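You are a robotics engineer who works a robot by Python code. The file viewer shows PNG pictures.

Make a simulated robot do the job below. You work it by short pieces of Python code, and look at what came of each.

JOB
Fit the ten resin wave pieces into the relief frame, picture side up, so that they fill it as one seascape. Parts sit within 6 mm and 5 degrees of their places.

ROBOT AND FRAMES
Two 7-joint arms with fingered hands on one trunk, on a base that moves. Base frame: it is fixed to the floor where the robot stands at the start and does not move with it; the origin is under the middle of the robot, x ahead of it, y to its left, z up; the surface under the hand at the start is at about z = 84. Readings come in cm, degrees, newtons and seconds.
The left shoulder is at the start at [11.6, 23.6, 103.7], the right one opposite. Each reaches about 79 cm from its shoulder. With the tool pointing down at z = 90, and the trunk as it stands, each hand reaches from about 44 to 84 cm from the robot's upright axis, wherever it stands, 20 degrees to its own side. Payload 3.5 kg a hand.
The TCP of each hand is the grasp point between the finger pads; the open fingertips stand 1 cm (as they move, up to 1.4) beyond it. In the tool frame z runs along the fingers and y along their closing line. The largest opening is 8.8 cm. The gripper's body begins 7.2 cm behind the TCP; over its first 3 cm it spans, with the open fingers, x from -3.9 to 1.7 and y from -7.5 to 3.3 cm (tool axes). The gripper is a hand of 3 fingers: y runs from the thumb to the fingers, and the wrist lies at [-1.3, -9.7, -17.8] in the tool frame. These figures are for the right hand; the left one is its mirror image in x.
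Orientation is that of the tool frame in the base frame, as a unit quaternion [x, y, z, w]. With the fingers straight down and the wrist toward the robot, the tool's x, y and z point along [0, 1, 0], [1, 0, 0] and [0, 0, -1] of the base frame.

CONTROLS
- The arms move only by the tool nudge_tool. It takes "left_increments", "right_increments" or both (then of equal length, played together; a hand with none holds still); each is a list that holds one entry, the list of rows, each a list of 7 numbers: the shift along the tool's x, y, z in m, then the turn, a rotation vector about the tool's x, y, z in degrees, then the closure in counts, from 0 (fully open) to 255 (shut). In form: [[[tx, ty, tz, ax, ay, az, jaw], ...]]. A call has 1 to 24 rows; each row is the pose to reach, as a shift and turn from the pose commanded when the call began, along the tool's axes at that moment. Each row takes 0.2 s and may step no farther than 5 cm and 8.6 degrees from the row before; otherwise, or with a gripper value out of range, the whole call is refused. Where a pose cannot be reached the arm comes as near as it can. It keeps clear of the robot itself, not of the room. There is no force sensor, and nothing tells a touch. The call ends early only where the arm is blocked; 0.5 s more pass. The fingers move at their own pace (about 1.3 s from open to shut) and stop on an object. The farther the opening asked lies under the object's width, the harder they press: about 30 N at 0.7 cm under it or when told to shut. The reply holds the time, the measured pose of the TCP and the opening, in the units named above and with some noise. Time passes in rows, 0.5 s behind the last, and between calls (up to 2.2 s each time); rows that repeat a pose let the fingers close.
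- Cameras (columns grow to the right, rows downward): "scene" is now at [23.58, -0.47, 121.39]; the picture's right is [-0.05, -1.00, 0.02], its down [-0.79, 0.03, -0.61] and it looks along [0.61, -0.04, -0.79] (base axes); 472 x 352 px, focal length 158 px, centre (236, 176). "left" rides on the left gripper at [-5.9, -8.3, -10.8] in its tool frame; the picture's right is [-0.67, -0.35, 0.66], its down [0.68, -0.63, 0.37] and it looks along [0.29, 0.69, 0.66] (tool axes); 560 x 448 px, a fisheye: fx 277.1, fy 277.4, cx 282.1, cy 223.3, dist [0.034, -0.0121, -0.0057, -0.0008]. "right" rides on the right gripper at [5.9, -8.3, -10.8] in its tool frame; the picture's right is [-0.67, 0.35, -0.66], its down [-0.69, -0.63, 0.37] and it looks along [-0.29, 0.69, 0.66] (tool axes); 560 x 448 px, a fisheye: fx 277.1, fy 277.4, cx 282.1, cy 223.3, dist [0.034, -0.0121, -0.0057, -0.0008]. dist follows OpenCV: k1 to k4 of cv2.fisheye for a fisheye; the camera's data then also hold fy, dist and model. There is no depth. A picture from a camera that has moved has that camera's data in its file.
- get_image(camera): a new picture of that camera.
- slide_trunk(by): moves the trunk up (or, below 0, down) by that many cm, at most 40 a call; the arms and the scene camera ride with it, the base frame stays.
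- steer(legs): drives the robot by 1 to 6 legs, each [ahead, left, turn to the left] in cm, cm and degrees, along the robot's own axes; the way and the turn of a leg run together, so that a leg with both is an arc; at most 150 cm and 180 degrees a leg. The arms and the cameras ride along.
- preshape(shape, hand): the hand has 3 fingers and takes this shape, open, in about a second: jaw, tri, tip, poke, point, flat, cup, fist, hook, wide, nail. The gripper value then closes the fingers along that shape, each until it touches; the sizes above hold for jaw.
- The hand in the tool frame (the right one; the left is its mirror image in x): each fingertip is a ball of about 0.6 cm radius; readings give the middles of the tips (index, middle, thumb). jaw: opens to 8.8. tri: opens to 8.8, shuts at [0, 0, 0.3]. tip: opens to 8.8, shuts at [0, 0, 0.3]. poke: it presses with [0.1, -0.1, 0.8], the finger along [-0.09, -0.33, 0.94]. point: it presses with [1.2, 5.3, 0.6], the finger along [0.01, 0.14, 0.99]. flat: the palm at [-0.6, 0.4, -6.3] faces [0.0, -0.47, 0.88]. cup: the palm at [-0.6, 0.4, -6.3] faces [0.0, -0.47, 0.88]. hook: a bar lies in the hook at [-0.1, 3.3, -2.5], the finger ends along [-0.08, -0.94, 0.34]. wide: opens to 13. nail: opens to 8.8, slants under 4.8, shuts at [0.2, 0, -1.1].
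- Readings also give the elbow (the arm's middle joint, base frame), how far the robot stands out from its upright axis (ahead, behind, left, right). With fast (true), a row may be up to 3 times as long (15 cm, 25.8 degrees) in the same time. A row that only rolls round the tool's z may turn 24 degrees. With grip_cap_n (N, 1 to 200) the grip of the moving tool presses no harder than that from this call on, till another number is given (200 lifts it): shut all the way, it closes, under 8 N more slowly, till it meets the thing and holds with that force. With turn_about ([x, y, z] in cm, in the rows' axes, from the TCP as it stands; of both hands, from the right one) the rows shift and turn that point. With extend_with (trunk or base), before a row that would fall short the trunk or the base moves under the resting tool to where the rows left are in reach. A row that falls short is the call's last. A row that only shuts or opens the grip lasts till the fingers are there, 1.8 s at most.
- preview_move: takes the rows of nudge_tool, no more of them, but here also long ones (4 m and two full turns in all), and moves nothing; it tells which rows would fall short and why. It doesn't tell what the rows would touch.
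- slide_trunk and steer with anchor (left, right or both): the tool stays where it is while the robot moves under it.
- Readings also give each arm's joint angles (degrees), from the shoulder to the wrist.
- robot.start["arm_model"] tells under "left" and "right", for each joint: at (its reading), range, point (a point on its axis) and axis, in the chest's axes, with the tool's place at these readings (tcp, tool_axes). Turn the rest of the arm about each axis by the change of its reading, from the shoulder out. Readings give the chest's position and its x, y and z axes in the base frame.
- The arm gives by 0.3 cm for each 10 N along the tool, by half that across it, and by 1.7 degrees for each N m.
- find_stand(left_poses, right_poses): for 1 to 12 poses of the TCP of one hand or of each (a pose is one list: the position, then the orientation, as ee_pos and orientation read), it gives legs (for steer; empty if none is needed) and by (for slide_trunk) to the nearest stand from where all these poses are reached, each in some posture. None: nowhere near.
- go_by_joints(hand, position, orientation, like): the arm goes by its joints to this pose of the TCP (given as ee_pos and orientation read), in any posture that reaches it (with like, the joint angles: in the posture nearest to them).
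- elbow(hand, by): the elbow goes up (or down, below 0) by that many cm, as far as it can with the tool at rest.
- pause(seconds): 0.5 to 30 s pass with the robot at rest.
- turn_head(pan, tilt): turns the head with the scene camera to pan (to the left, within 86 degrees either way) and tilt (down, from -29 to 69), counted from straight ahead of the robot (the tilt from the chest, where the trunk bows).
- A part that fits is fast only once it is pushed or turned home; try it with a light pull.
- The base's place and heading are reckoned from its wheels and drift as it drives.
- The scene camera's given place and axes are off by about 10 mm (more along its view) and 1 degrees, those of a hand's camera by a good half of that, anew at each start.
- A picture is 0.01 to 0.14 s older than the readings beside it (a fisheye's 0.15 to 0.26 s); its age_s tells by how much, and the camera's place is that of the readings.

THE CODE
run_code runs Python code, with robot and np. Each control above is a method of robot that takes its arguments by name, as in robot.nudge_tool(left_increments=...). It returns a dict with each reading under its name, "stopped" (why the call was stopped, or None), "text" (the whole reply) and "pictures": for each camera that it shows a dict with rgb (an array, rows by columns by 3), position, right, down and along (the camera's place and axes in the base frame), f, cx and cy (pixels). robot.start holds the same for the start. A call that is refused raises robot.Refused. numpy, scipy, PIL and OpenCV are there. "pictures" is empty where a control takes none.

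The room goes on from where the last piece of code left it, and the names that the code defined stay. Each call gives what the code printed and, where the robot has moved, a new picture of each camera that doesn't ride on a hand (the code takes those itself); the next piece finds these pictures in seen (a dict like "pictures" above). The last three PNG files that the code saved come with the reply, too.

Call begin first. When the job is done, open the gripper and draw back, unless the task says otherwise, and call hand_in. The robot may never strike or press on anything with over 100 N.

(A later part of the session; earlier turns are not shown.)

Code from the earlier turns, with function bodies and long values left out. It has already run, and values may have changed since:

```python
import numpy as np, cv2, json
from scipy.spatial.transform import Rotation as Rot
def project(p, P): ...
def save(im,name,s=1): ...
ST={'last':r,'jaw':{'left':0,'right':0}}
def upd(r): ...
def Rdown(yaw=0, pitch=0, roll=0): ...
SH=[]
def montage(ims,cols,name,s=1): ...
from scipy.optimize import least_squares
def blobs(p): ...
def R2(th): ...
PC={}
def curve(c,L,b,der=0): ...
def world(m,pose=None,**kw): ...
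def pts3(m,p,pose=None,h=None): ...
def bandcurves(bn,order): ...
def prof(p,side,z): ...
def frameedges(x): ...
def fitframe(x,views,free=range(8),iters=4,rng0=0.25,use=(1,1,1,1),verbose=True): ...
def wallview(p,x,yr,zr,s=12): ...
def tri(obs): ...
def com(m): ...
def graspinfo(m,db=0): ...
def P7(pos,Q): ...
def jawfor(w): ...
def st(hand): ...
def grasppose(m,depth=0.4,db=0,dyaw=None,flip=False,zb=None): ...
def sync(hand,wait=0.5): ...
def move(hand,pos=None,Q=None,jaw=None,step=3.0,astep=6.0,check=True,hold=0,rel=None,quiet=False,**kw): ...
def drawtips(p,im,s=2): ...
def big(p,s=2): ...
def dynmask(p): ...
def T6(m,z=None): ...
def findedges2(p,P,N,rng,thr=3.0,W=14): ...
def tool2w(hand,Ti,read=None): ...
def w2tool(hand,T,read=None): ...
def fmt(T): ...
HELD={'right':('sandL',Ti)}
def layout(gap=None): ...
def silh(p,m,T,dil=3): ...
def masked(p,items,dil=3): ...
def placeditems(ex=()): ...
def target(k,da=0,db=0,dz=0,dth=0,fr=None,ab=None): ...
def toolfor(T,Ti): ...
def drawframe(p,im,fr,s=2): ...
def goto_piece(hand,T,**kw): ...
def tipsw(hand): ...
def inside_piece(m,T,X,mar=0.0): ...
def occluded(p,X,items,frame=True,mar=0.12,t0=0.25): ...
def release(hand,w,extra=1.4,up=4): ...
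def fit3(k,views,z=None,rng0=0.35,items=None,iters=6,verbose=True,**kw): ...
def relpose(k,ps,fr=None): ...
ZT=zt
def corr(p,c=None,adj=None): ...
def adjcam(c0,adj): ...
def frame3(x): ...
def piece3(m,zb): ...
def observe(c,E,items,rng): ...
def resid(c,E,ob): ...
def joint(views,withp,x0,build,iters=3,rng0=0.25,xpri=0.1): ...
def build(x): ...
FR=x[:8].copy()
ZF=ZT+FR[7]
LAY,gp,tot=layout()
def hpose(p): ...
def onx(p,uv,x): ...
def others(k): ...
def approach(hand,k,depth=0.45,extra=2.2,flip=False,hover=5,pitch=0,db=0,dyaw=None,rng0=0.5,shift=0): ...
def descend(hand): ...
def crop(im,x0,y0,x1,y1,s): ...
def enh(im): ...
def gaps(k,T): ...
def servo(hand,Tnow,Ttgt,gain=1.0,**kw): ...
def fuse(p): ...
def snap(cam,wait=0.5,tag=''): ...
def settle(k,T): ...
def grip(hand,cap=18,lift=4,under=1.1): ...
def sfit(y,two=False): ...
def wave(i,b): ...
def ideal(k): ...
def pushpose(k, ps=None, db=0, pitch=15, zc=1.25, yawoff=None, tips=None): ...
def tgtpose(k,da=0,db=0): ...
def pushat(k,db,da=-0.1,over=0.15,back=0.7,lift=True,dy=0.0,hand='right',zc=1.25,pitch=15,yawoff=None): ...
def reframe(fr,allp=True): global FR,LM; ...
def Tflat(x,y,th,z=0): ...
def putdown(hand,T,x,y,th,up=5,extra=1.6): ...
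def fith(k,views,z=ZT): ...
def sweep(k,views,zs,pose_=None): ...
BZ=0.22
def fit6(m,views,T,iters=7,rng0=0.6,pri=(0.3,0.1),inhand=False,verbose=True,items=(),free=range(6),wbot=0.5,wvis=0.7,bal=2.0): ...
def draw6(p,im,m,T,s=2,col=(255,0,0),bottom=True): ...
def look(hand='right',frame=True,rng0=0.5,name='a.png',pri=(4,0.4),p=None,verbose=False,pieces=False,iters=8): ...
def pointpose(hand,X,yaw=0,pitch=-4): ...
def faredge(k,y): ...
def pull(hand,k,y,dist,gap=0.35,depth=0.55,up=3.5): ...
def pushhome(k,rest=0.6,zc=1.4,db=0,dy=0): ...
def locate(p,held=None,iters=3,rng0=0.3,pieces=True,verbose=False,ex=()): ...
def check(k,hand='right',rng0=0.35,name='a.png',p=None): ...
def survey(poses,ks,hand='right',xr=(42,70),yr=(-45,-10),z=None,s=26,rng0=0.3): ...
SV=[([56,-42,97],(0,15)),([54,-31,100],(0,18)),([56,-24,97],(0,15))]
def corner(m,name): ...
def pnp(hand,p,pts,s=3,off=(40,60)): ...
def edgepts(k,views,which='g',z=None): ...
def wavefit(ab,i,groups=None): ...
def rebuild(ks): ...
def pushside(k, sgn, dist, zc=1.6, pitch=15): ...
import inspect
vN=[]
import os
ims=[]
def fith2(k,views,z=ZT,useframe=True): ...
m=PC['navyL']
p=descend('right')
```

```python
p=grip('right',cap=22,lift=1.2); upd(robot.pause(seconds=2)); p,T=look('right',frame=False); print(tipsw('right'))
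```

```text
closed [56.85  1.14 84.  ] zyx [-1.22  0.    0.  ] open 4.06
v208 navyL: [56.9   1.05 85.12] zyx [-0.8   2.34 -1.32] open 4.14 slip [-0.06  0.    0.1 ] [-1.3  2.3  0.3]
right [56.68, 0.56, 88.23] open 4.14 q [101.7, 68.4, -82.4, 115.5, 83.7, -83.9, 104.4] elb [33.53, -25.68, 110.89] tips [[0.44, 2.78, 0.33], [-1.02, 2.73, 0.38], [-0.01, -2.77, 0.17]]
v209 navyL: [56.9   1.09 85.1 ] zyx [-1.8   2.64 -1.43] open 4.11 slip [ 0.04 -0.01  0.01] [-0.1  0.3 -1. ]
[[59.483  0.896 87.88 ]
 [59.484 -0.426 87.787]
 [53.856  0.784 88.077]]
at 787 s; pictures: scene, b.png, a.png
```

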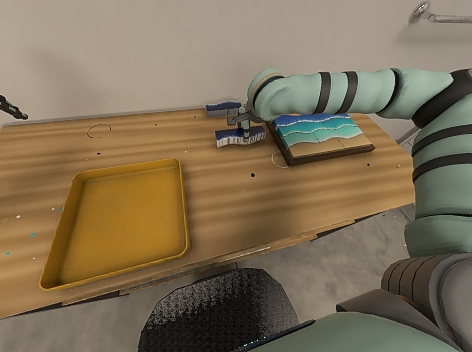

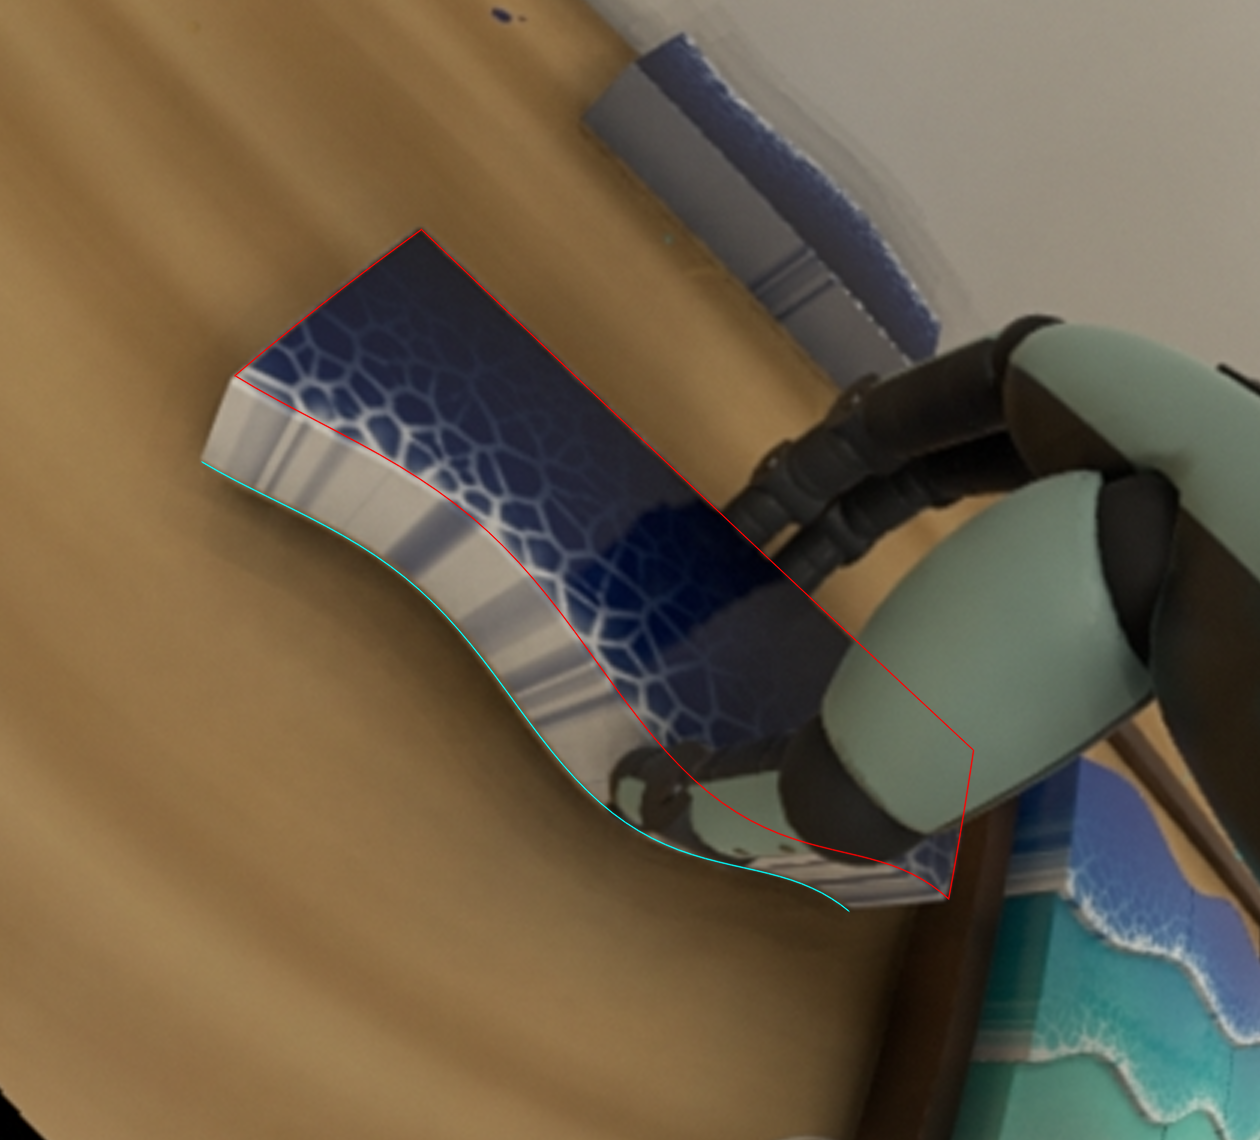

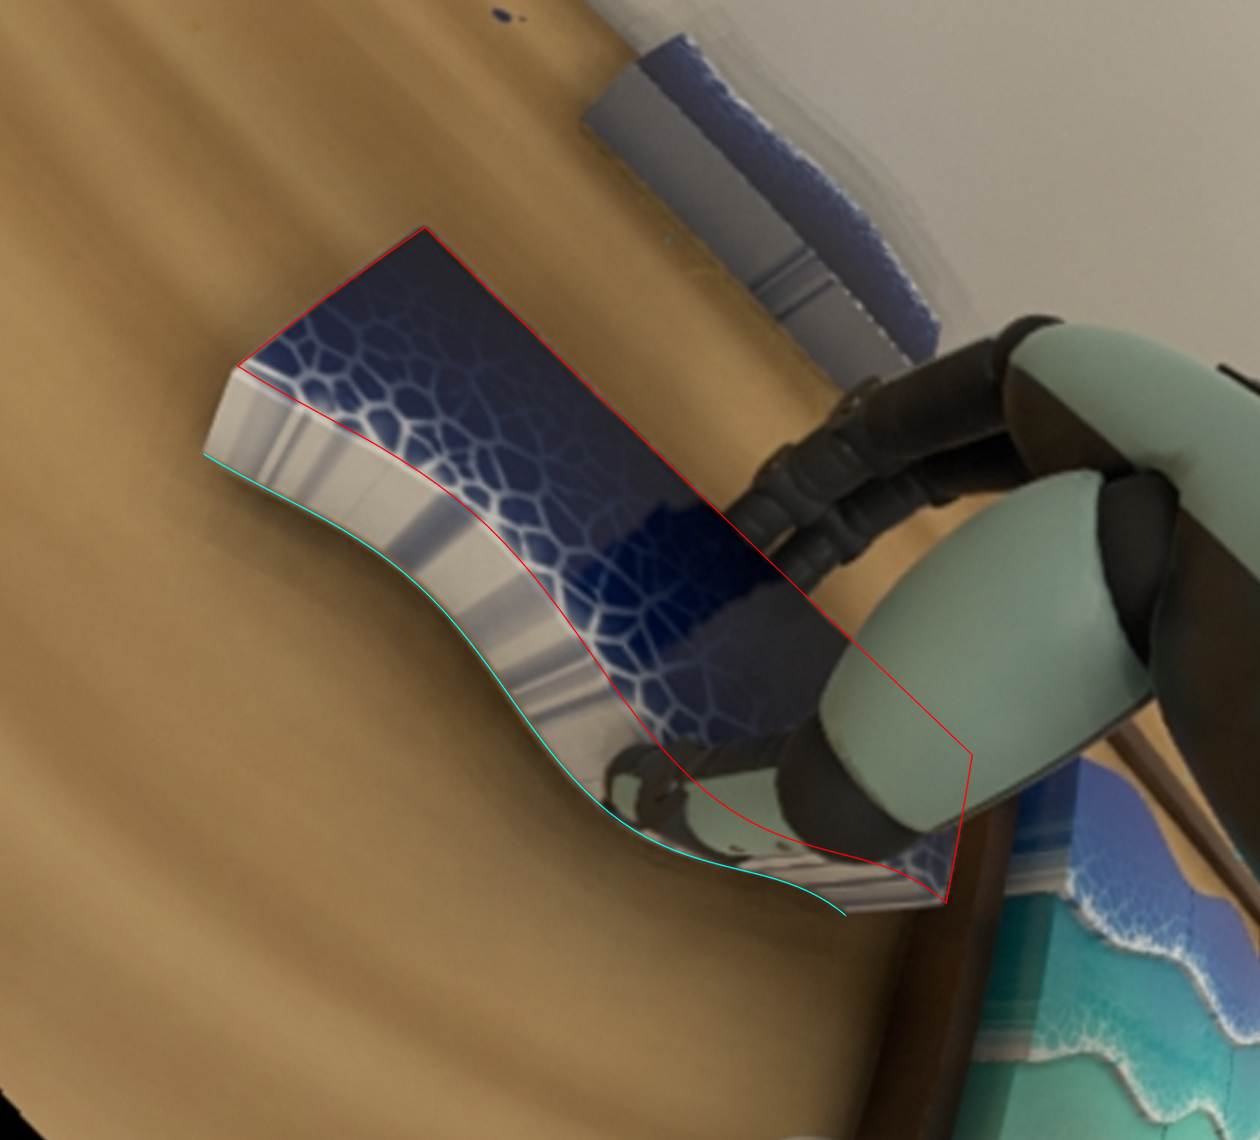

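```python
def tgt(k,da,db,dz,pitch=0,roll=0,dth=0):
    P,Q=target(k,da,db,dz,dth); return P,Q*Rot.from_euler('ZYX',[0,pitch,roll],degrees=True)
move('right',rel=[0,0,4.5],step=1.0)
goto_piece('right',tgt('navyL',0.5,0,4.2,pitch=2.5),step=1.5,astep=3); st('right')
p,T=look('right',pieces=True)
servo('right',T,tgt('navyL',0.45,-0.05,1.7,pitch=3.5),step=0.6)
p,T=look('right',pieces=True)
```

```text
move err [0.1  0.28 0.16] 0.46
right [65.34, -20.77, 92.88] open 4.14 q [94.7, 82.4, -74.7, 83.8, 101.7, -64.8, 46.5] elb [27.93, -30.69, 110.94] tips [[0.54, 2.68, 0.34], [-0.97, 2.73, 0.22], [0.04, -2.91, 0.34]]
v210 navyL: piece-LAY [0.68 0.07] z 4.24 yaw 0.98 pitch 2.33 roll -3.52 | adj [ 0.04  0.01 -0.07  0.   -0.04 -0.  ] tcp-cmd [0.18 0.27 0.13] open 4.14 tipz [7.11 7.21 7.11] slip [-0.17  0.    0.08] [-3.1 -0.3  1.1]
    gaps {'far': -0.74, 'left': -0.01, 'blueS': 0.83, 'blueL': 1.01}
move err [0.22 0.18 0.11] 0.6
v211 navyL: piece-LAY [ 0.49 -0.15] z 1.73 yaw 0.02 pitch 3.48 roll -0.65 | adj [ 0.01  0.07 -0.02  0.01 -0.04 -0.07] tcp-cmd [0.24 0.17 0.12] open 4.14 tipz [4.53 4.54 4.58] slip [-0.   -0.03 -0.03] [-0.6  0.4 -0.2]
    gaps {'far': -0.4, 'left': 0.24, 'blueS': 0.74, 'blueL': 0.72}
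at 795 s; pictures: scene, a.png
```

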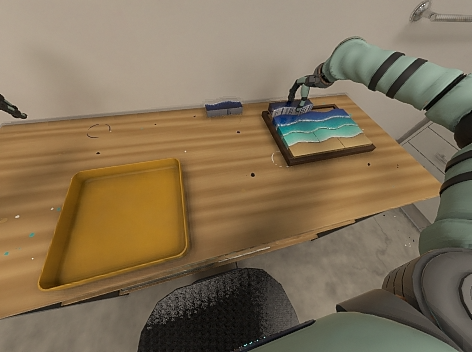

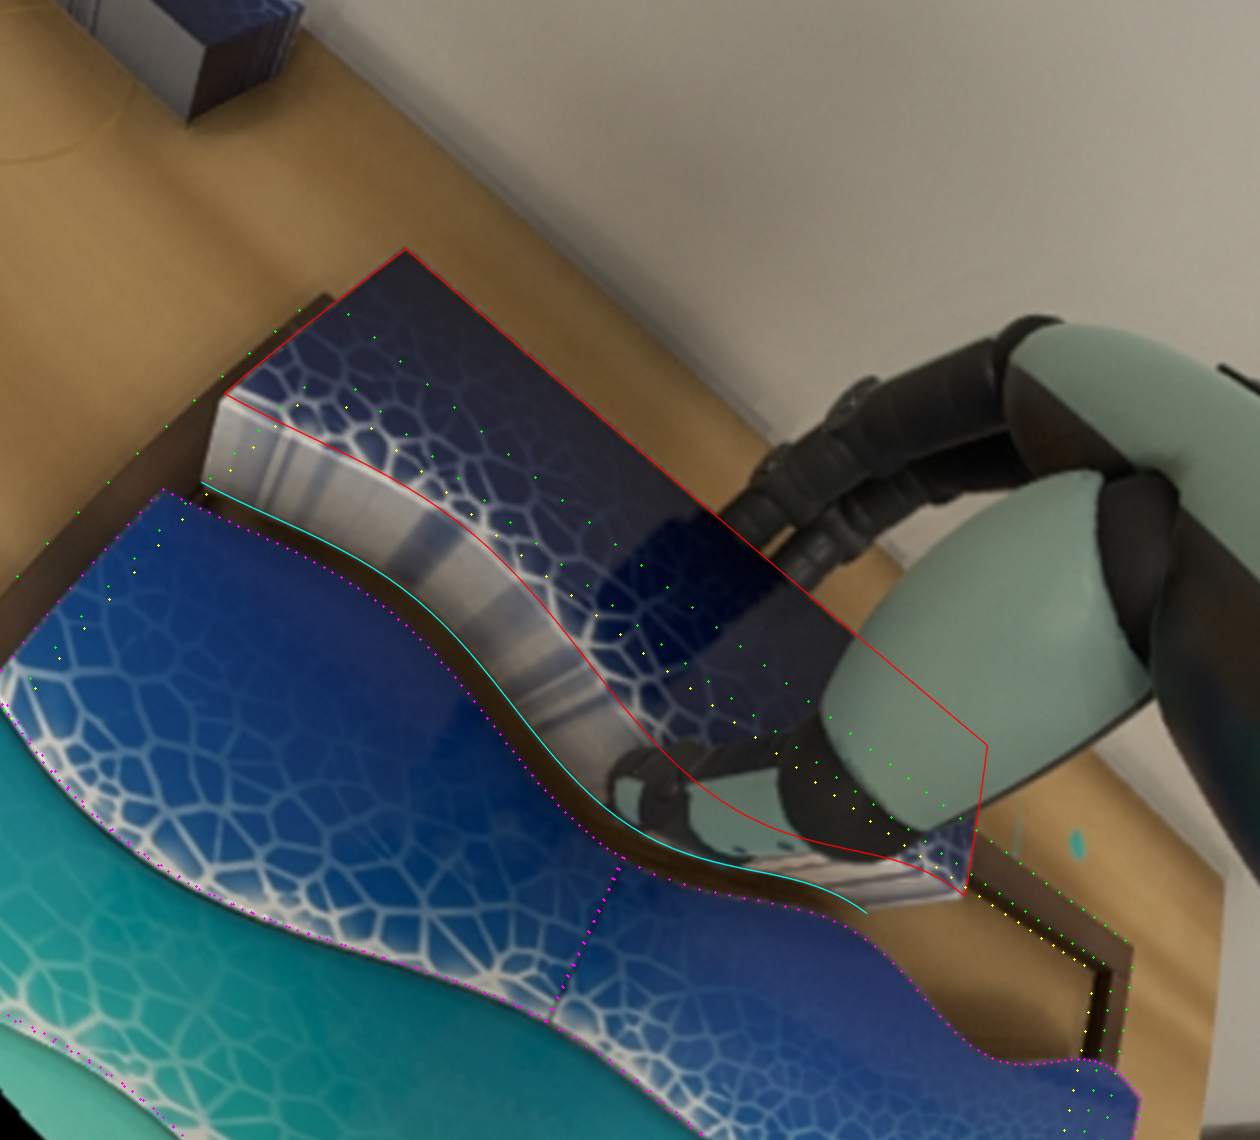

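```python
servo('right',T,tgt('navyL',-0.12,-0.05,1.35,pitch=3.5,roll=0.3),step=0.25)
p,T=look('right',pieces=True)
```

```text
v212 navyL: piece-LAY [-0.05  0.08] z 1.32 yaw -2.36 pitch 3.89 roll 0.46 | adj [ 0.06  0.01 -0.01 -0.04 -0.09 -0.09] tcp-cmd [0.25 0.15 0.12] open 4.14 tipz [4.16 4.11 4.28] slip [0.15 0.07 0.03] [ 0.3 -0.  -2.3]
    gaps {'far': -0.18, 'left': -0.09, 'blueS': 0.17, 'blueL': -0.09}
at 797 s; pictures: scene, a.png
```

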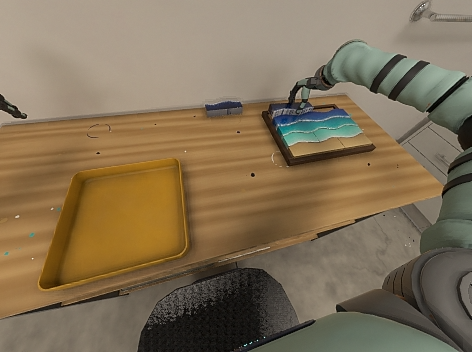

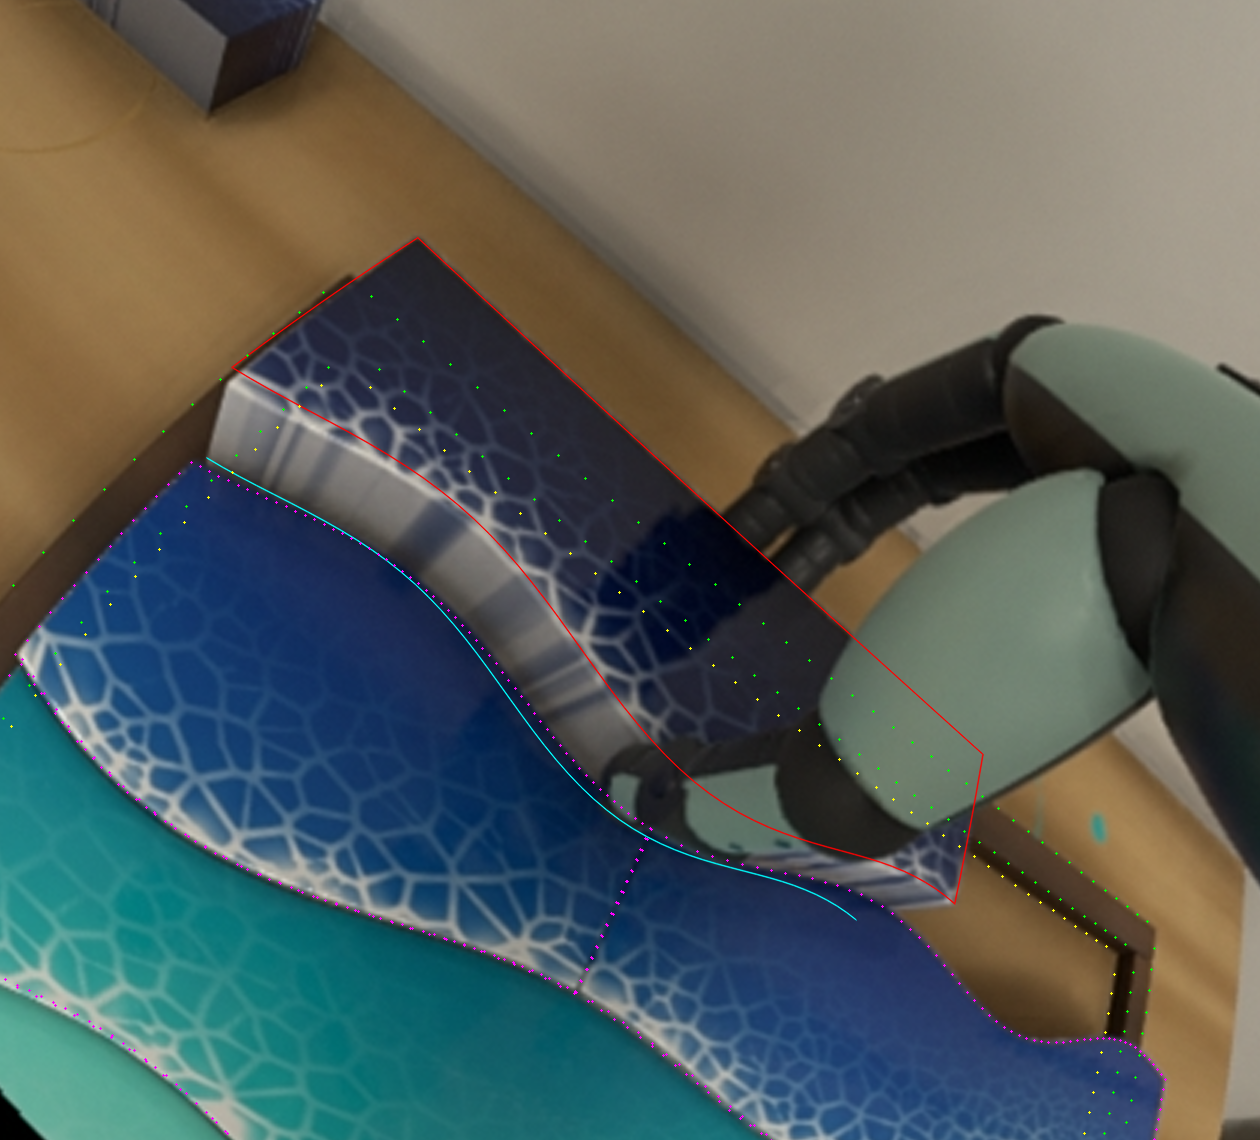

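```python
RS=20
def rect(c,m,T,s=RS):
    a=np.arange(-3.2,3.2,1/s); b=np.arange(-m['L']/2-0.3,m['L']/2+0.3,1/s); A,B=np.meshgrid(a,b,indexing='ij')
    X=T[1].apply(np.c_[A.ravel(),B.ravel(),np.full(A.size,m['h'])])+T[0]; uv=project(c,X).reshape(*A.shape,2).astype(np.float32)
    g=cv2.cvtColor(c['rgb'],cv2.COLOR_RGB2GRAY).astype(np.float32)
    im=cv2.remap(g,uv[...,0],uv[...,1],cv2.INTER_CUBIC); mk=cv2.remap(c['mask'].astype(np.uint8),uv[...,0],uv[...,1],cv2.INTER_NEAREST,borderValue=1)>0
    im=np.log(np.maximum(im,0)+15); im=im-cv2.GaussianBlur(im,(0,0),0.5*s)
    return im,mk,A,B
REF={}
def setref(k,views):
    m=PC[k]; T=T6(m); acc=0; wt=0
    for p in views:
        q=dict(p); q.pop('adj',None); m2=dict(m); PC[k]=m2; ps=fit3(k,[q],rng0=0.35,items=others(k),verbose=False,z=ZT); PC[k]=m
        m2['pose']=ps; im,mk,A,B=rect(corr(q),m,T6(m2)); w=(~cv2.dilate(mk.astype(np.uint8),np.ones((9,9),np.uint8)).astype(bool))*1.0; acc=acc+im*w; wt=wt+w
    bb=np.clip(B,-m['L']/2,m['L']/2); f=curve(m['f'],m['L'],bb.ravel()).reshape(B.shape); g=curve(m['g'],m['L'],bb.ravel()).reshape(B.shape)
    ok=(wt>0)&(A>f+0.1)&(A<g-0.1)&(np.abs(B)<m['L']/2-0.12)
    REF[k]=(np.float32(acc/np.maximum(wt,1e-6)),ok,A,B)
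def texfit(k,p,T,iters=3,R=0.45,verbose=False,pri=1.0):
    m=PC[k]; ref,ok,A,B=REF[k]; c=corr(p); hw=9; T0=T
    for it in range(iters):
        im,mk,_,_=rect(c,m,T); r=int(R*RS*0.6**it)+1; L=[];U=[];W=[]
        for i in range(hw+r+1,A.shape[0]-hw-r-1,7):
            for j in range(hw+r+1,A.shape[1]-hw-r-1,8):
                o=ok[i-hw:i+hw+1,j-hw:j+hw+1]
                if not o.all() or mk[i-hw-2:i+hw+3,j-hw-2:j+hw+3].any(): continue
                t=ref[i-hw:i+hw+1,j-hw:j+hw+1]
                if t.std()<0.03: continue
                s=cv2.matchTemplate(np.float32(im[i-hw-r:i+hw+r+1,j-hw-r:j+hw+r+1]),t,cv2.TM_CCOEFF_NORMED); y,x=np.unravel_index(s.argmax(),s.shape)
                if s[y,x]<0.7 or y in (0,2*r) or x in (0,2*r): continue
                dy=0.5*(s[y-1,x]-s[y+1,x])/(s[y-1,x]-2*s[y,x]+s[y+1,x]); dx=0.5*(s[y,x-1]-s[y,x+1])/(s[y,x-1]-2*s[y,x]+s[y,x+1])
                L.append([A[i,j],B[i,j],m['h']]); U.append([A[i,j]+(y+dy-r)/RS,B[i,j]+(x+dx-r)/RS,m['h']]); W.append(s[y,x])
        if len(L)<8: print('texfit: few points',len(L)); return T
        L=np.array(L); uv=project(c,T[1].apply(np.array(U))+T[0]); top=np.array([0,0,m['h']])
        def mkT(x):
            Q=T0[1]*Rot.from_rotvec(np.radians(x[3:])); return T0[0]+T0[1].apply(top)+x[:3]-Q.apply(top),Q
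        def f(x):
            Tx=mkT(x); return np.r_[(project(c,Tx[1].apply(L)+Tx[0])-uv).ravel(),x*pri*np.array([1,1,2,0.15,0.15,0.05])]
        s=least_squares(f,np.zeros(6),loss='soft_l1',f_scale=0.3); T=mkT(s.x)
    if verbose: print('n',len(L),'rms %.2f'%np.sqrt(np.mean(s.fun**2)),'b',L[:,1].min().round(1),L[:,1].max().round(1),'x',np.round(s.x,2))
    return T
sv=PC['navyL']['pose'].copy(); print(sv)
setref('navyL',[SH[205],SH[206],SH[199]])
im=REF['navyL'][0]; save(np.uint8(np.clip(128+im*250,0,255)*(0.4+0.6*REF['navyL'][1]))[::-1,::-1].copy(),'m1.png',3)
for i in [206,208,209,210,211,212]:
    q=dict(SH[i]); q.pop('adj',None); T0=tool2w('right',HELD['right'][1],q['read']) if i>206 else T6(PC['navyL'])
    T1=texfit('navyL',q,T0,verbose=True,R=0.6); Ti=w2tool('right',T1,q['read']); print(i,fmt(T1),np.round(Ti[0],2),np.round(Ti[1].as_euler('ZYX',degrees=True),2))
```

```text
[56.934  1.158  0.392]
n 176 rms 0.23 b -1.6 7.2 x [-0.   -0.    0.01  0.19 -0.08  0.15]
206 [56.93  1.17 84.01] zyx [ 0.55 -0.08  0.19] [0.6  0.34 3.02] [  87.26    0.24 -179.46]
n 144 rms 0.36 b -1.6 7.2 x [-0.2  -0.21  0.18  4.14 -2.16  2.8 ]
208 [56.86  1.06 85.19] zyx [-0.43  0.53 -0.71] [0.54 0.22 3.05] [ 88.29  -0.4  179.66]
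n 144 rms 0.22 b -1.6 7.2 x [-0.21 -0.17  0.18  3.74 -2.22  1.57]
209 [56.86  1.08 85.19] zyx [-1.64  0.42 -1.14] [0.56 0.21 3.04] [ 89.5   -0.29 179.23]
n 135 rms 0.28 b -1.6 7.2 x [-0.24 -0.18  0.13  0.21 -2.7   2.34]
210 [ 65.57 -20.39  89.83] zyx [ 0.78 -0.   -3.66] [0.37 0.19 3.08] [ 88.63   0.08 175.71]
n 132 rms 0.13 b -1.2 7.2 x [-0.24 -0.19  0.11  0.08 -2.63  2.42]
211 [ 65.45 -20.68  87.23] zyx [ 0.07  0.87 -0.34] [0.36 0.19 3.09] [ 88.56  -0.   175.59]
n 136 rms 0.30 b -1.6 7.2 x [-0.23 -0.17  0.15  1.26 -3.02  1.16]
212 [ 64.81 -20.44  86.86] zyx [-1.28  0.93  1.8 ] [0.45 0.23 3.06] [ 89.81   0.5  176.73]
at 797 s; pictures: m1.png
```

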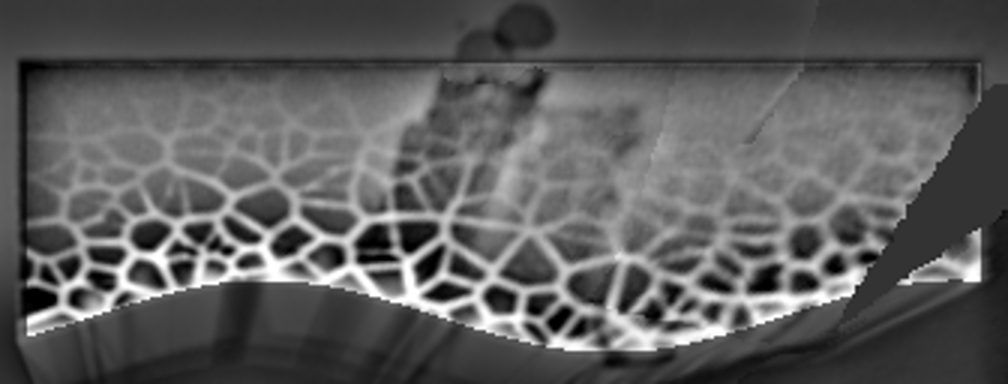

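```python
def look2(hand='right',p=None,name='a.png',frame=True):
    k,Ti=HELD[hand]; p=p or snap(hand); p.pop('adj',None)
    T=texfit(k,p,tool2w(hand,Ti,p['read']),R=0.6,verbose=True,pri=0.7); Tn=w2tool(hand,T,p['read'])
    print('  slip',np.round(Tn[0]-Ti[0],2),np.round(np.degrees((Ti[1].inv()*Tn[1]).as_rotvec()),1))
    HELD[hand]=(k,Tn); p,T=look(hand,frame=frame,pri=None,p=p,pieces=True,name=name)
    m=PC[k]; L=m['L']/2; C=np.array([[curve(m['f'],m['L'],L),L,0],[2.2,L,0],[curve(m['f'],m['L'],-L),-L,0],[2.2,-L,0]],float)
    print('    corner z (nl,fl,nr,fr)',np.round((T[1].apply(C)+T[0])[:,2]-ZF,2)); return p,T
p,T=look2(p=SH[211],name=None)
p,T=look2()
```

```text
n 132 rms 0.12 b -1.2 7.2 x [-0.24 -0.19  0.11  0.08 -2.64  2.42]
  slip [-0.18 -0.1  -0.12] [ 0.1 -2.6  2.4]
v211 navyL: piece-LAY [ 0.47 -0.19] z 1.82 yaw 0.10 pitch 0.83 roll -0.33 | adj [ 0.01  0.07 -0.02  0.02 -0.04 -0.08] tcp-cmd [0.85 0.11 0.51] open 4.14 tipz [4.53 4.54 4.59] slip [0. 0. 0.] [0. 0. 0.]
    gaps {'far': -0.38, 'left': 0.28, 'blueS': 0.69, 'blueL': 0.68}
    corner z (nl,fl,nr,fr) [1.81 1.74 1.89 1.83]
n 135 rms 0.21 b -1.6 7.2 x [ 0.01  0.    0.    0.43 -0.1  -0.4 ]
  slip [ 0.03  0.02 -0.  ] [ 0.4 -0.1 -0.4]
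v213 navyL: piece-LAY [-0.14 -0.07] z 1.44 yaw -0.36 pitch 1.12 roll 1.07 | adj [ 0.06  0.02 -0.01 -0.03 -0.09 -0.07] tcp-cmd [0.25 0.16 0.12] open 4.11 tipz [4.09 4.12 4.26] slip [0. 0. 0.] [0. 0. 0.]
    gaps {'far': 0.19, 'left': 0.14, 'blueS': 0.14, 'blueL': 0.07}
    corner z (nl,fl,nr,fr) [1.64 1.55 1.32 1.25]
at 797 s; pictures: scene, a.png
```

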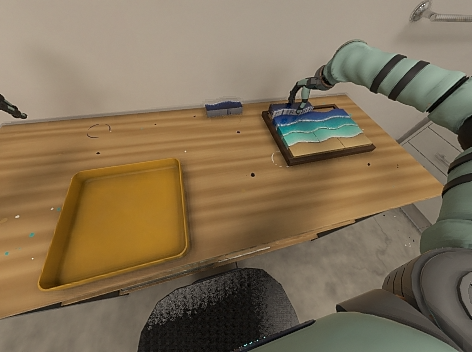

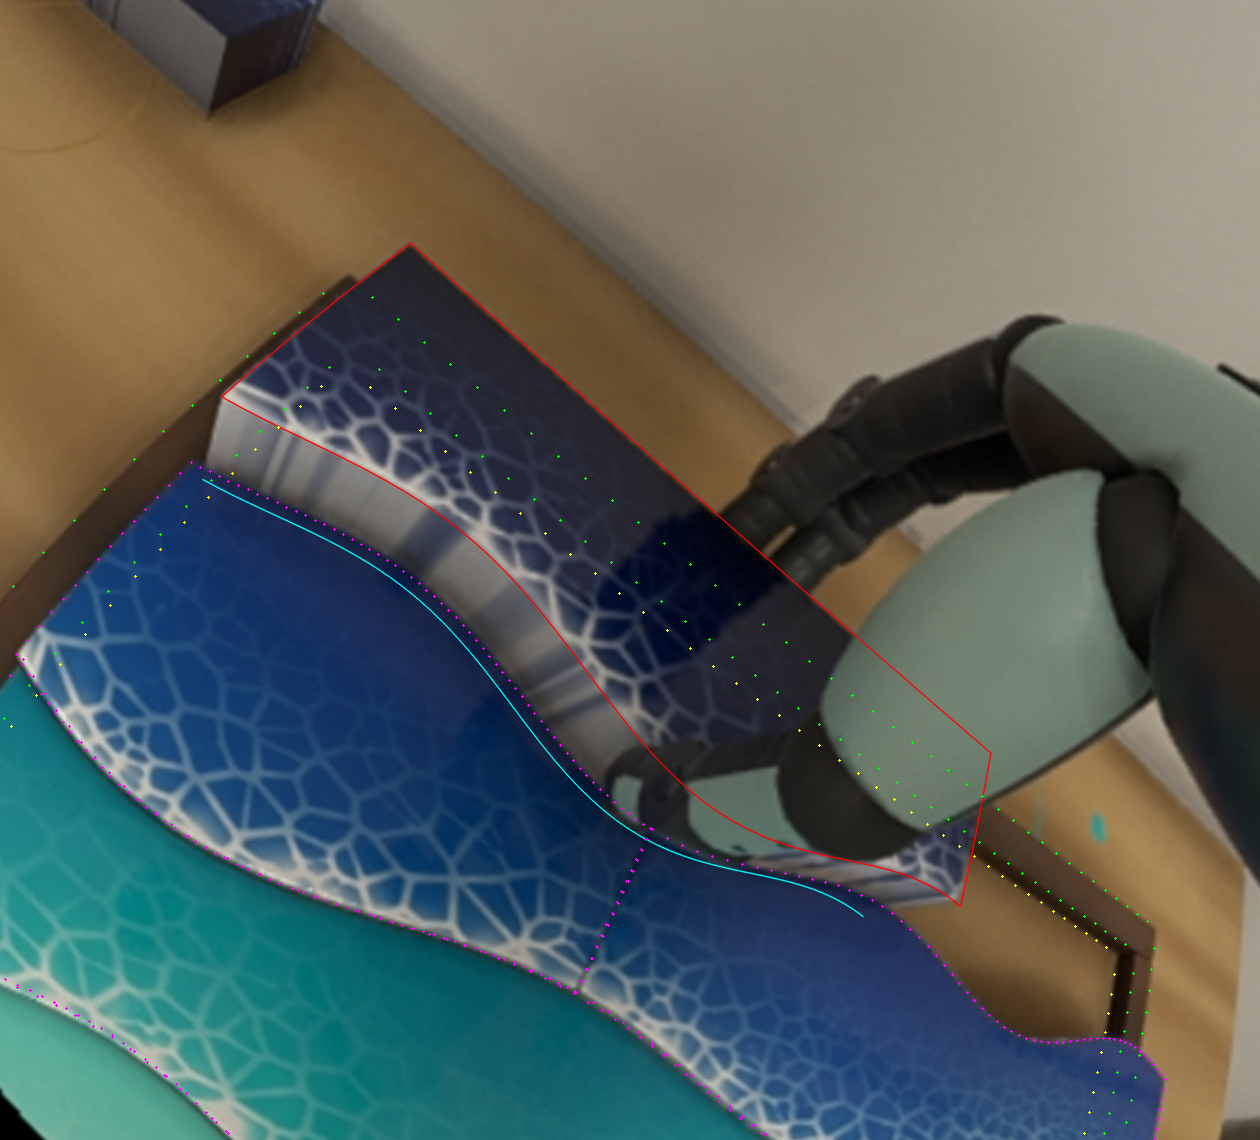

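```python
servo('right',T,tgt('navyL',-0.17,-0.09,0.95,pitch=2.3,roll=-0.2),step=0.2)
p,T=look2(name=None)
servo('right',T,tgt('navyL',-0.17,-0.09,0.55,pitch=2.3,roll=-0.2),step=0.15)
p,T=look2()
```

```text
n 132 rms 0.30 b -1.2 7.2 x [-0.   -0.02 -0.   -0.18  0.03  0.15]
  slip [-0.03 -0.   -0.  ] [-0.2  0.   0.2]
v214 navyL: piece-LAY [-0.17 -0.2 ] z 0.89 yaw 0.09 pitch 2.25 roll -0.05 | adj [-0.    0.03 -0.06  0.03 -0.03 -0.09] tcp-cmd [0.24 0.06 0.06] open 4.12 tipz [3.49 3.55 3.78] slip [0. 0. 0.] [0. 0. 0.]
    gaps {'far': 0.26, 'left': 0.28, 'blueS': 0.05, 'blueL': 0.03}
    corner z (nl,fl,nr,fr) [0.98 0.8  0.96 0.81]
n 132 rms 0.30 b -1.2 7.2 x [ 0.   -0.   -0.    0.09 -0.01  0.02]
  slip [0. 0. 0.] [ 0.1 -0.   0. ]
v215 navyL: piece-LAY [-0.15 -0.04] z 0.59 yaw 0.14 pitch 2.14 roll -0.02 | adj [ 0.06  0.1   0.06 -0.06 -0.14 -0.04] tcp-cmd [0.26 0.11 0.11] open 4.12 tipz [3.2  3.26 3.47] slip [0. 0. 0.] [0. 0. 0.]
    gaps {'far': 0.23, 'left': 0.12, 'blueS': 0.12, 'blueL': 0.11}
    corner z (nl,fl,nr,fr) [0.69 0.51 0.66 0.51]
at 800 s; pictures: scene, a.png
```

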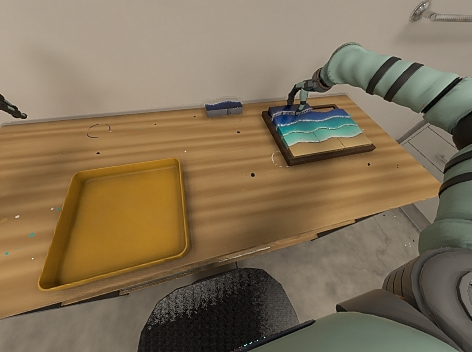

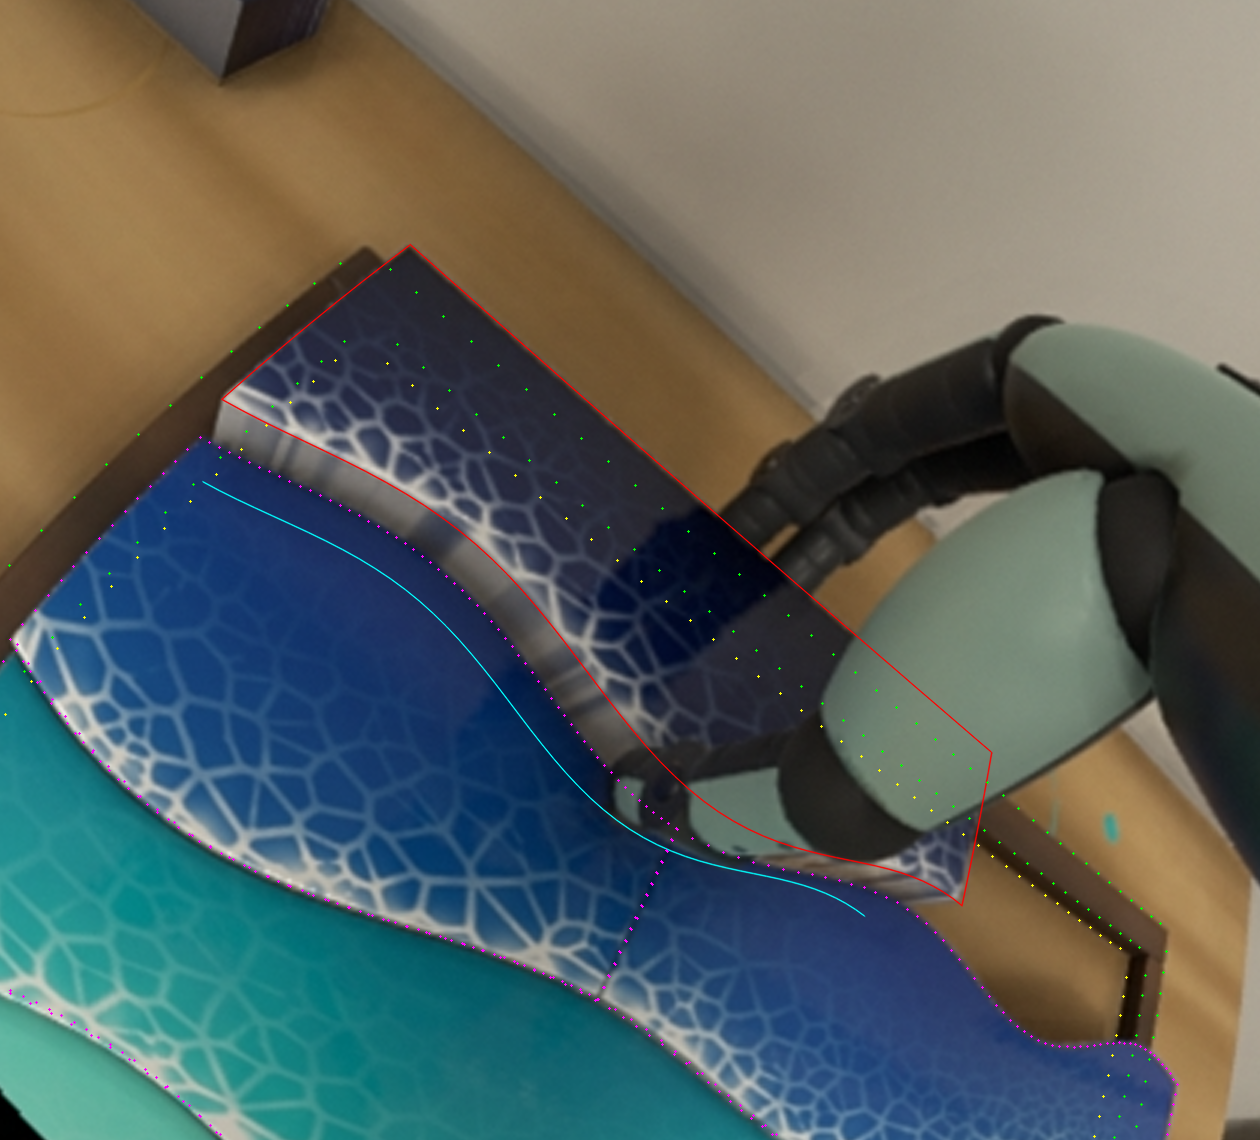

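```python
move('right',rel=[0,0,-0.15],step=0.1); p,T=look2(name=None)
j0=ST['jaw']['right']; print(j0,jawfor(4.2),jawfor(4.5),jawfor(4.9))
move('right',jaw=jawfor(4.3),hold=3); print(st('right'))
move('right',jaw=jawfor(4.9),hold=3); p,T=look2()
```

```text
n 132 rms 0.28 b -1.2 7.2 x [-0.01 -0.01 -0.   -0.1   0.02  0.17]
  slip [-0.01 -0.01  0.  ] [-0.1  0.   0.2]
v216 navyL: piece-LAY [-0.2  -0.04] z 0.59 yaw 0.29 pitch 2.38 roll -0.04 | adj [ 0.01  0.05 -0.02  0.01 -0.05 -0.08] tcp-cmd [0.22 0.11 0.25] open 4.14 tipz [3.24 3.25 3.48] slip [0. 0. 0.] [0. 0. 0.]
    gaps {'far': 0.27, 'left': 0.11, 'blueS': 0.04, 'blueL': 0.07}
    corner z (nl,fl,nr,fr) [0.69 0.49 0.66 0.51]
145 133 125 113
move err [0.25 0.32 0.38] 0.31
right [64.75, -20.83, 89.18] open 3.94 q [90.0, 82.1, -74.5, 82.9, 103.5, -60.8, 44.5] elb [27.79, -30.75, 109.36] tips [[0.45, 2.55, 0.26], [-0.92, 2.82, 0.37], [-0.03, -2.43, 0.17]]
None
move err [0.27 0.1  0.2 ] 0.31
n 143 rms 0.44 b -1.6 7.2 x [-0.09 -0.05 -0.46  0.22 -2.47  0.05]
  slip [-0.07  0.06  0.45] [ 0.2 -2.5  0. ]
v217 navyL: piece-LAY [-0.15 -0.04] z 0.11 yaw 0.29 pitch -0.14 roll 0.22 | adj [-0.04  0.04 -0.06  0.03  0.01 -0.12] tcp-cmd [0.23 0.14 0.23] open 4.84 tipz [3.32 3.07 3.47] slip [0. 0. 0.] [0. 0. 0.]
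    gaps {'far': 0.21, 'left': 0.12, 'blueS': 0.09, 'blueL': 0.11}
    corner z (nl,fl,nr,fr) [0.13 0.15 0.07 0.08]
at 806 s; pictures: scene, a.png
```

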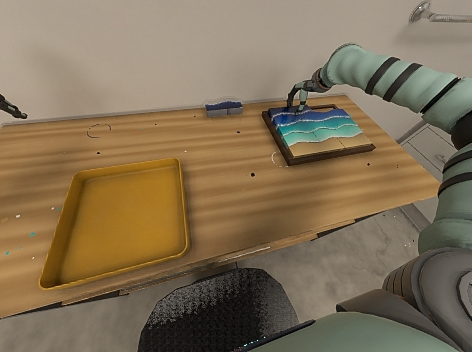

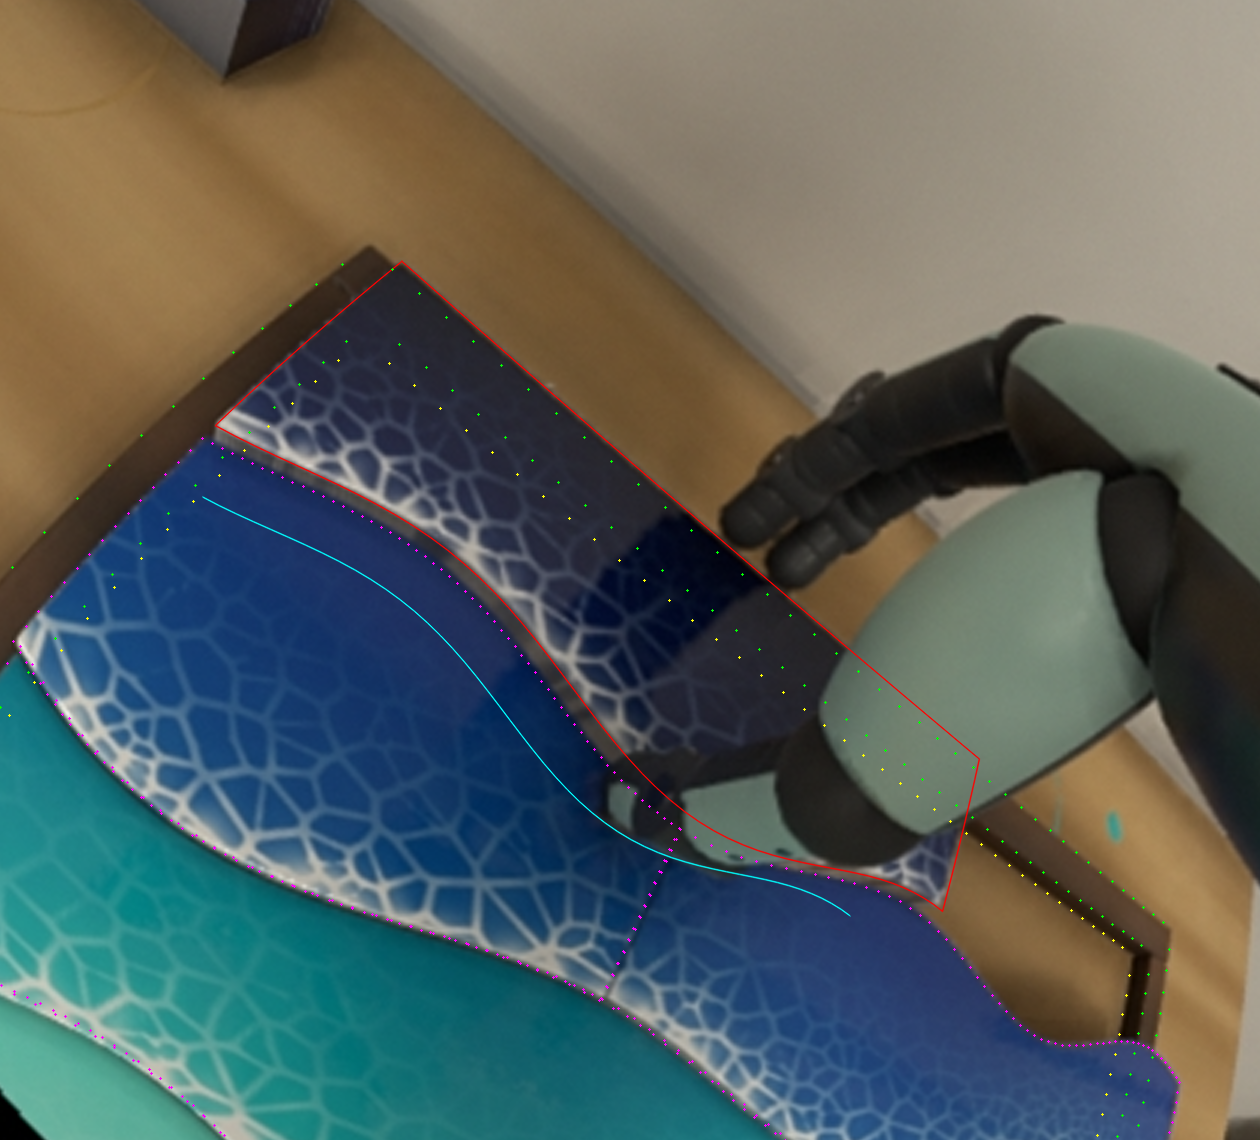

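```python
move('right',rel=[0,0,3],step=1.0); HELD.pop('right'); settle('navyL',T)
move('right',rel=[-2,0,2],jaw=0,hold=2)
p=check('navyL',name=None)
p=pushside('navyL',+1,0.32,zc=1.6)
vs=survey(SV,['blueS','blueL','navyL'])
```

```text
v218 navyL rel [-0.049  0.032  0.699] {'far': 0.05, 'left': 0.03, 'blueS': 0.15, 'blueL': 0.26} tipz [7.99 7.81 8.48] adj [ 0.09  0.01 -0.12 -0.12 -0.01 -0.02]
move err [ 0.27  0.11 -0.14] 0.17
move err [ 0.32  0.15 -0.06] 0.32
v219 navyL rel [-0.067 -0.033  0.534] {'far': 0.09, 'left': 0.1, 'blueS': 0.14, 'blueL': 0.22} tipz [1.48 1.44 4.2 ] adj [-0.02  0.06 -0.11 -0.1  -0.07  0.08]
blueS rel [-0.092  0.071  2.03 ] {'left': -0.05, 'tealL': -0.08, 'blueL': -0.1, 'navyL': -0.2}
blueL rel [-0.188  0.196 -0.532] {'right': 0.26, 'tealS': -0.09, 'tealL': 0.02, 'blueS': -0.09, 'navyL': -0.06}
navyL rel [-0.19   0.023 -0.517] {'far': 0.22, 'left': 0.04, 'blueS': -0.18, 'blueL': -0.06}
[array([ 0.03, -0.03, -0.03, -0.06, -0.07, -0.04]), array([-0.01,  0.03,  0.06, -0.  , -0.03,  0.  ]), array([ 0.02,  0.03, -0.02,  0.03, -0.07, -0.  ])]
at 827 s; pictures: scene, m1.png
```

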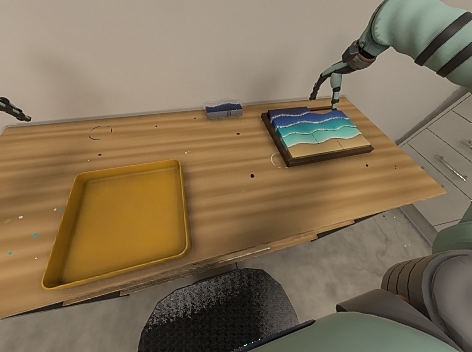

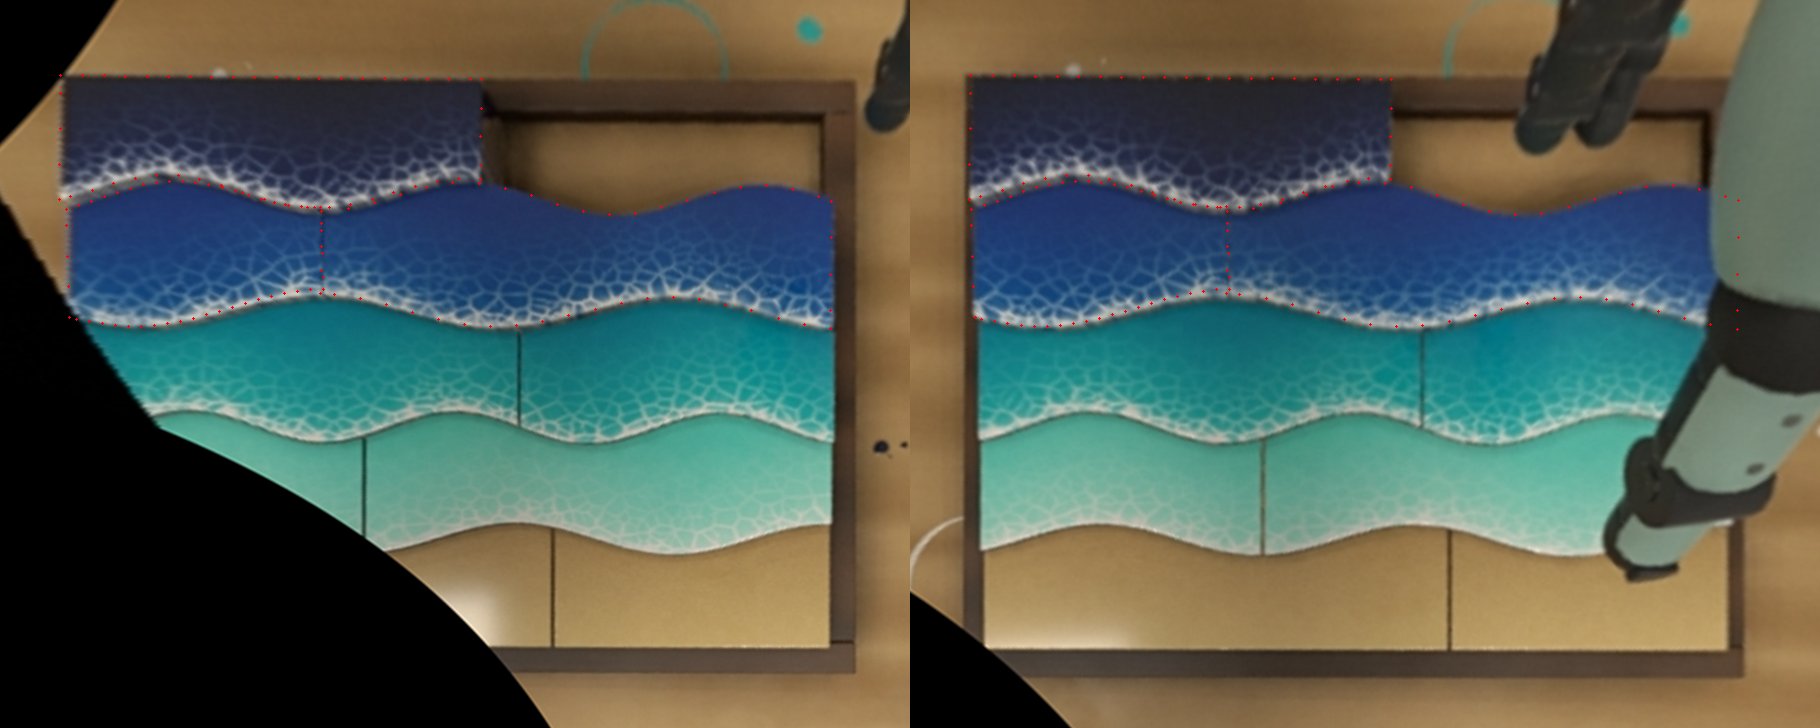

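```python
def setrel(k,a,b,th): PC[k]['pose']=np.r_[FR[:2]+R2(FR[2])@(LAY[k]+[a,b]),FR[2]+th]
setrel('blueS',-0.215,0.046,0.119); setrel('blueL',-0.216,0.108,-0.066)
for p in vs:
    T1=texfit('navyL',p,T6(PC['navyL'],ZF),verbose=True,pri=3); print(relpose('navyL',np.r_[T1[0][:2],T1[1].as_euler('ZYX',degrees=True)[0]]),fmt(T1))
vS=[]
for pos,a in [([64,-3,97],(0,0)),([66,3,94],(0,0))]:
    move('right',pos,Rdown(*a),quiet=True); upd(robot.pause(seconds=0.5)); vS.append(snap('right')); st('right')
m=PC['navyS']; m['pose']=fit3('navyS',vS,rng0=0.6,items=others('navyS'),iters=8,verbose=False); print(m['pose'])
print([(y,round(faredge('navyS',y),2)) for y in range(-3,10)])
ims=[]
for p in vS:
    im=draw6(p,big(p,4),m,T6(m),4); uv=project(corr(p),np.array([[*m['pose'][:2],ZT+1.5]]))[0]
    x0=int(np.clip(uv[0]-115,0,330)); y0=int(np.clip(uv[1]-95,0,258)); ims.append(crop(im,x0,y0,x0+230,y0+190,4))
montage(ims,2,'m1.png')
```

```text
n 226 rms 0.10 b -6.9 7.1 x [-0.02 -0.08  0.07 -0.08  0.23 -0.11]
[-0.219 -0.064 -0.623] [ 64.78 -20.49  85.47] zyx [-0.73  0.23 -0.08]
n 224 rms 0.19 b -6.9 7.1 x [-0.05 -0.05  0.09 -0.3   0.21 -0.19]
[-0.252 -0.043 -0.706] [ 64.75 -20.47  85.49] zyx [-0.81  0.21 -0.3 ]
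n 191 rms 0.12 b -5.3 7.1 x [-0.02 -0.04  0.02  0.27  0.14  0.12]
[-0.214 -0.004 -0.395] [ 64.79 -20.43  85.42] zyx [-0.5   0.14  0.28]
right [64.25, -2.88, 97.1] open 8.14 q [104.3, 66.4, -73.7, 93.7, 96.0, -83.9, 79.3] elb [33.76, -24.45, 112.45] tips [[0.54, 4.87, 0.28], [-0.91, 4.98, 0.3], [-0.03, -5.06, 0.11]]
right [66.03, 3.1, 94.11] open 8.14 q [107.2, 56.4, -78.3, 88.1, 92.7, -82.5, 84.5] elb [37.16, -19.8, 112.04] tips [[0.54, 4.87, 0.28], [-0.91, 4.98, 0.3], [-0.03, -5.06, 0.11]]
[  73.134    3.037 -179.498]
[(-3, np.float64(75.57)), (-2, np.float64(75.85)), (-1, np.float64(76.16)), (0, np.float64(76.42)), (1, np.float64(76.54)), (2, np.float64(76.51)), (3, np.float64(76.33)), (4, np.float64(76.03)), (5, np.float64(75.7)), (6, np.float64(75.43)), (7, np.float64(75.3)), (8, np.float64(75.37)), (9, np.float64(75.6))]
at 836 s; pictures: scene, m1.png
```

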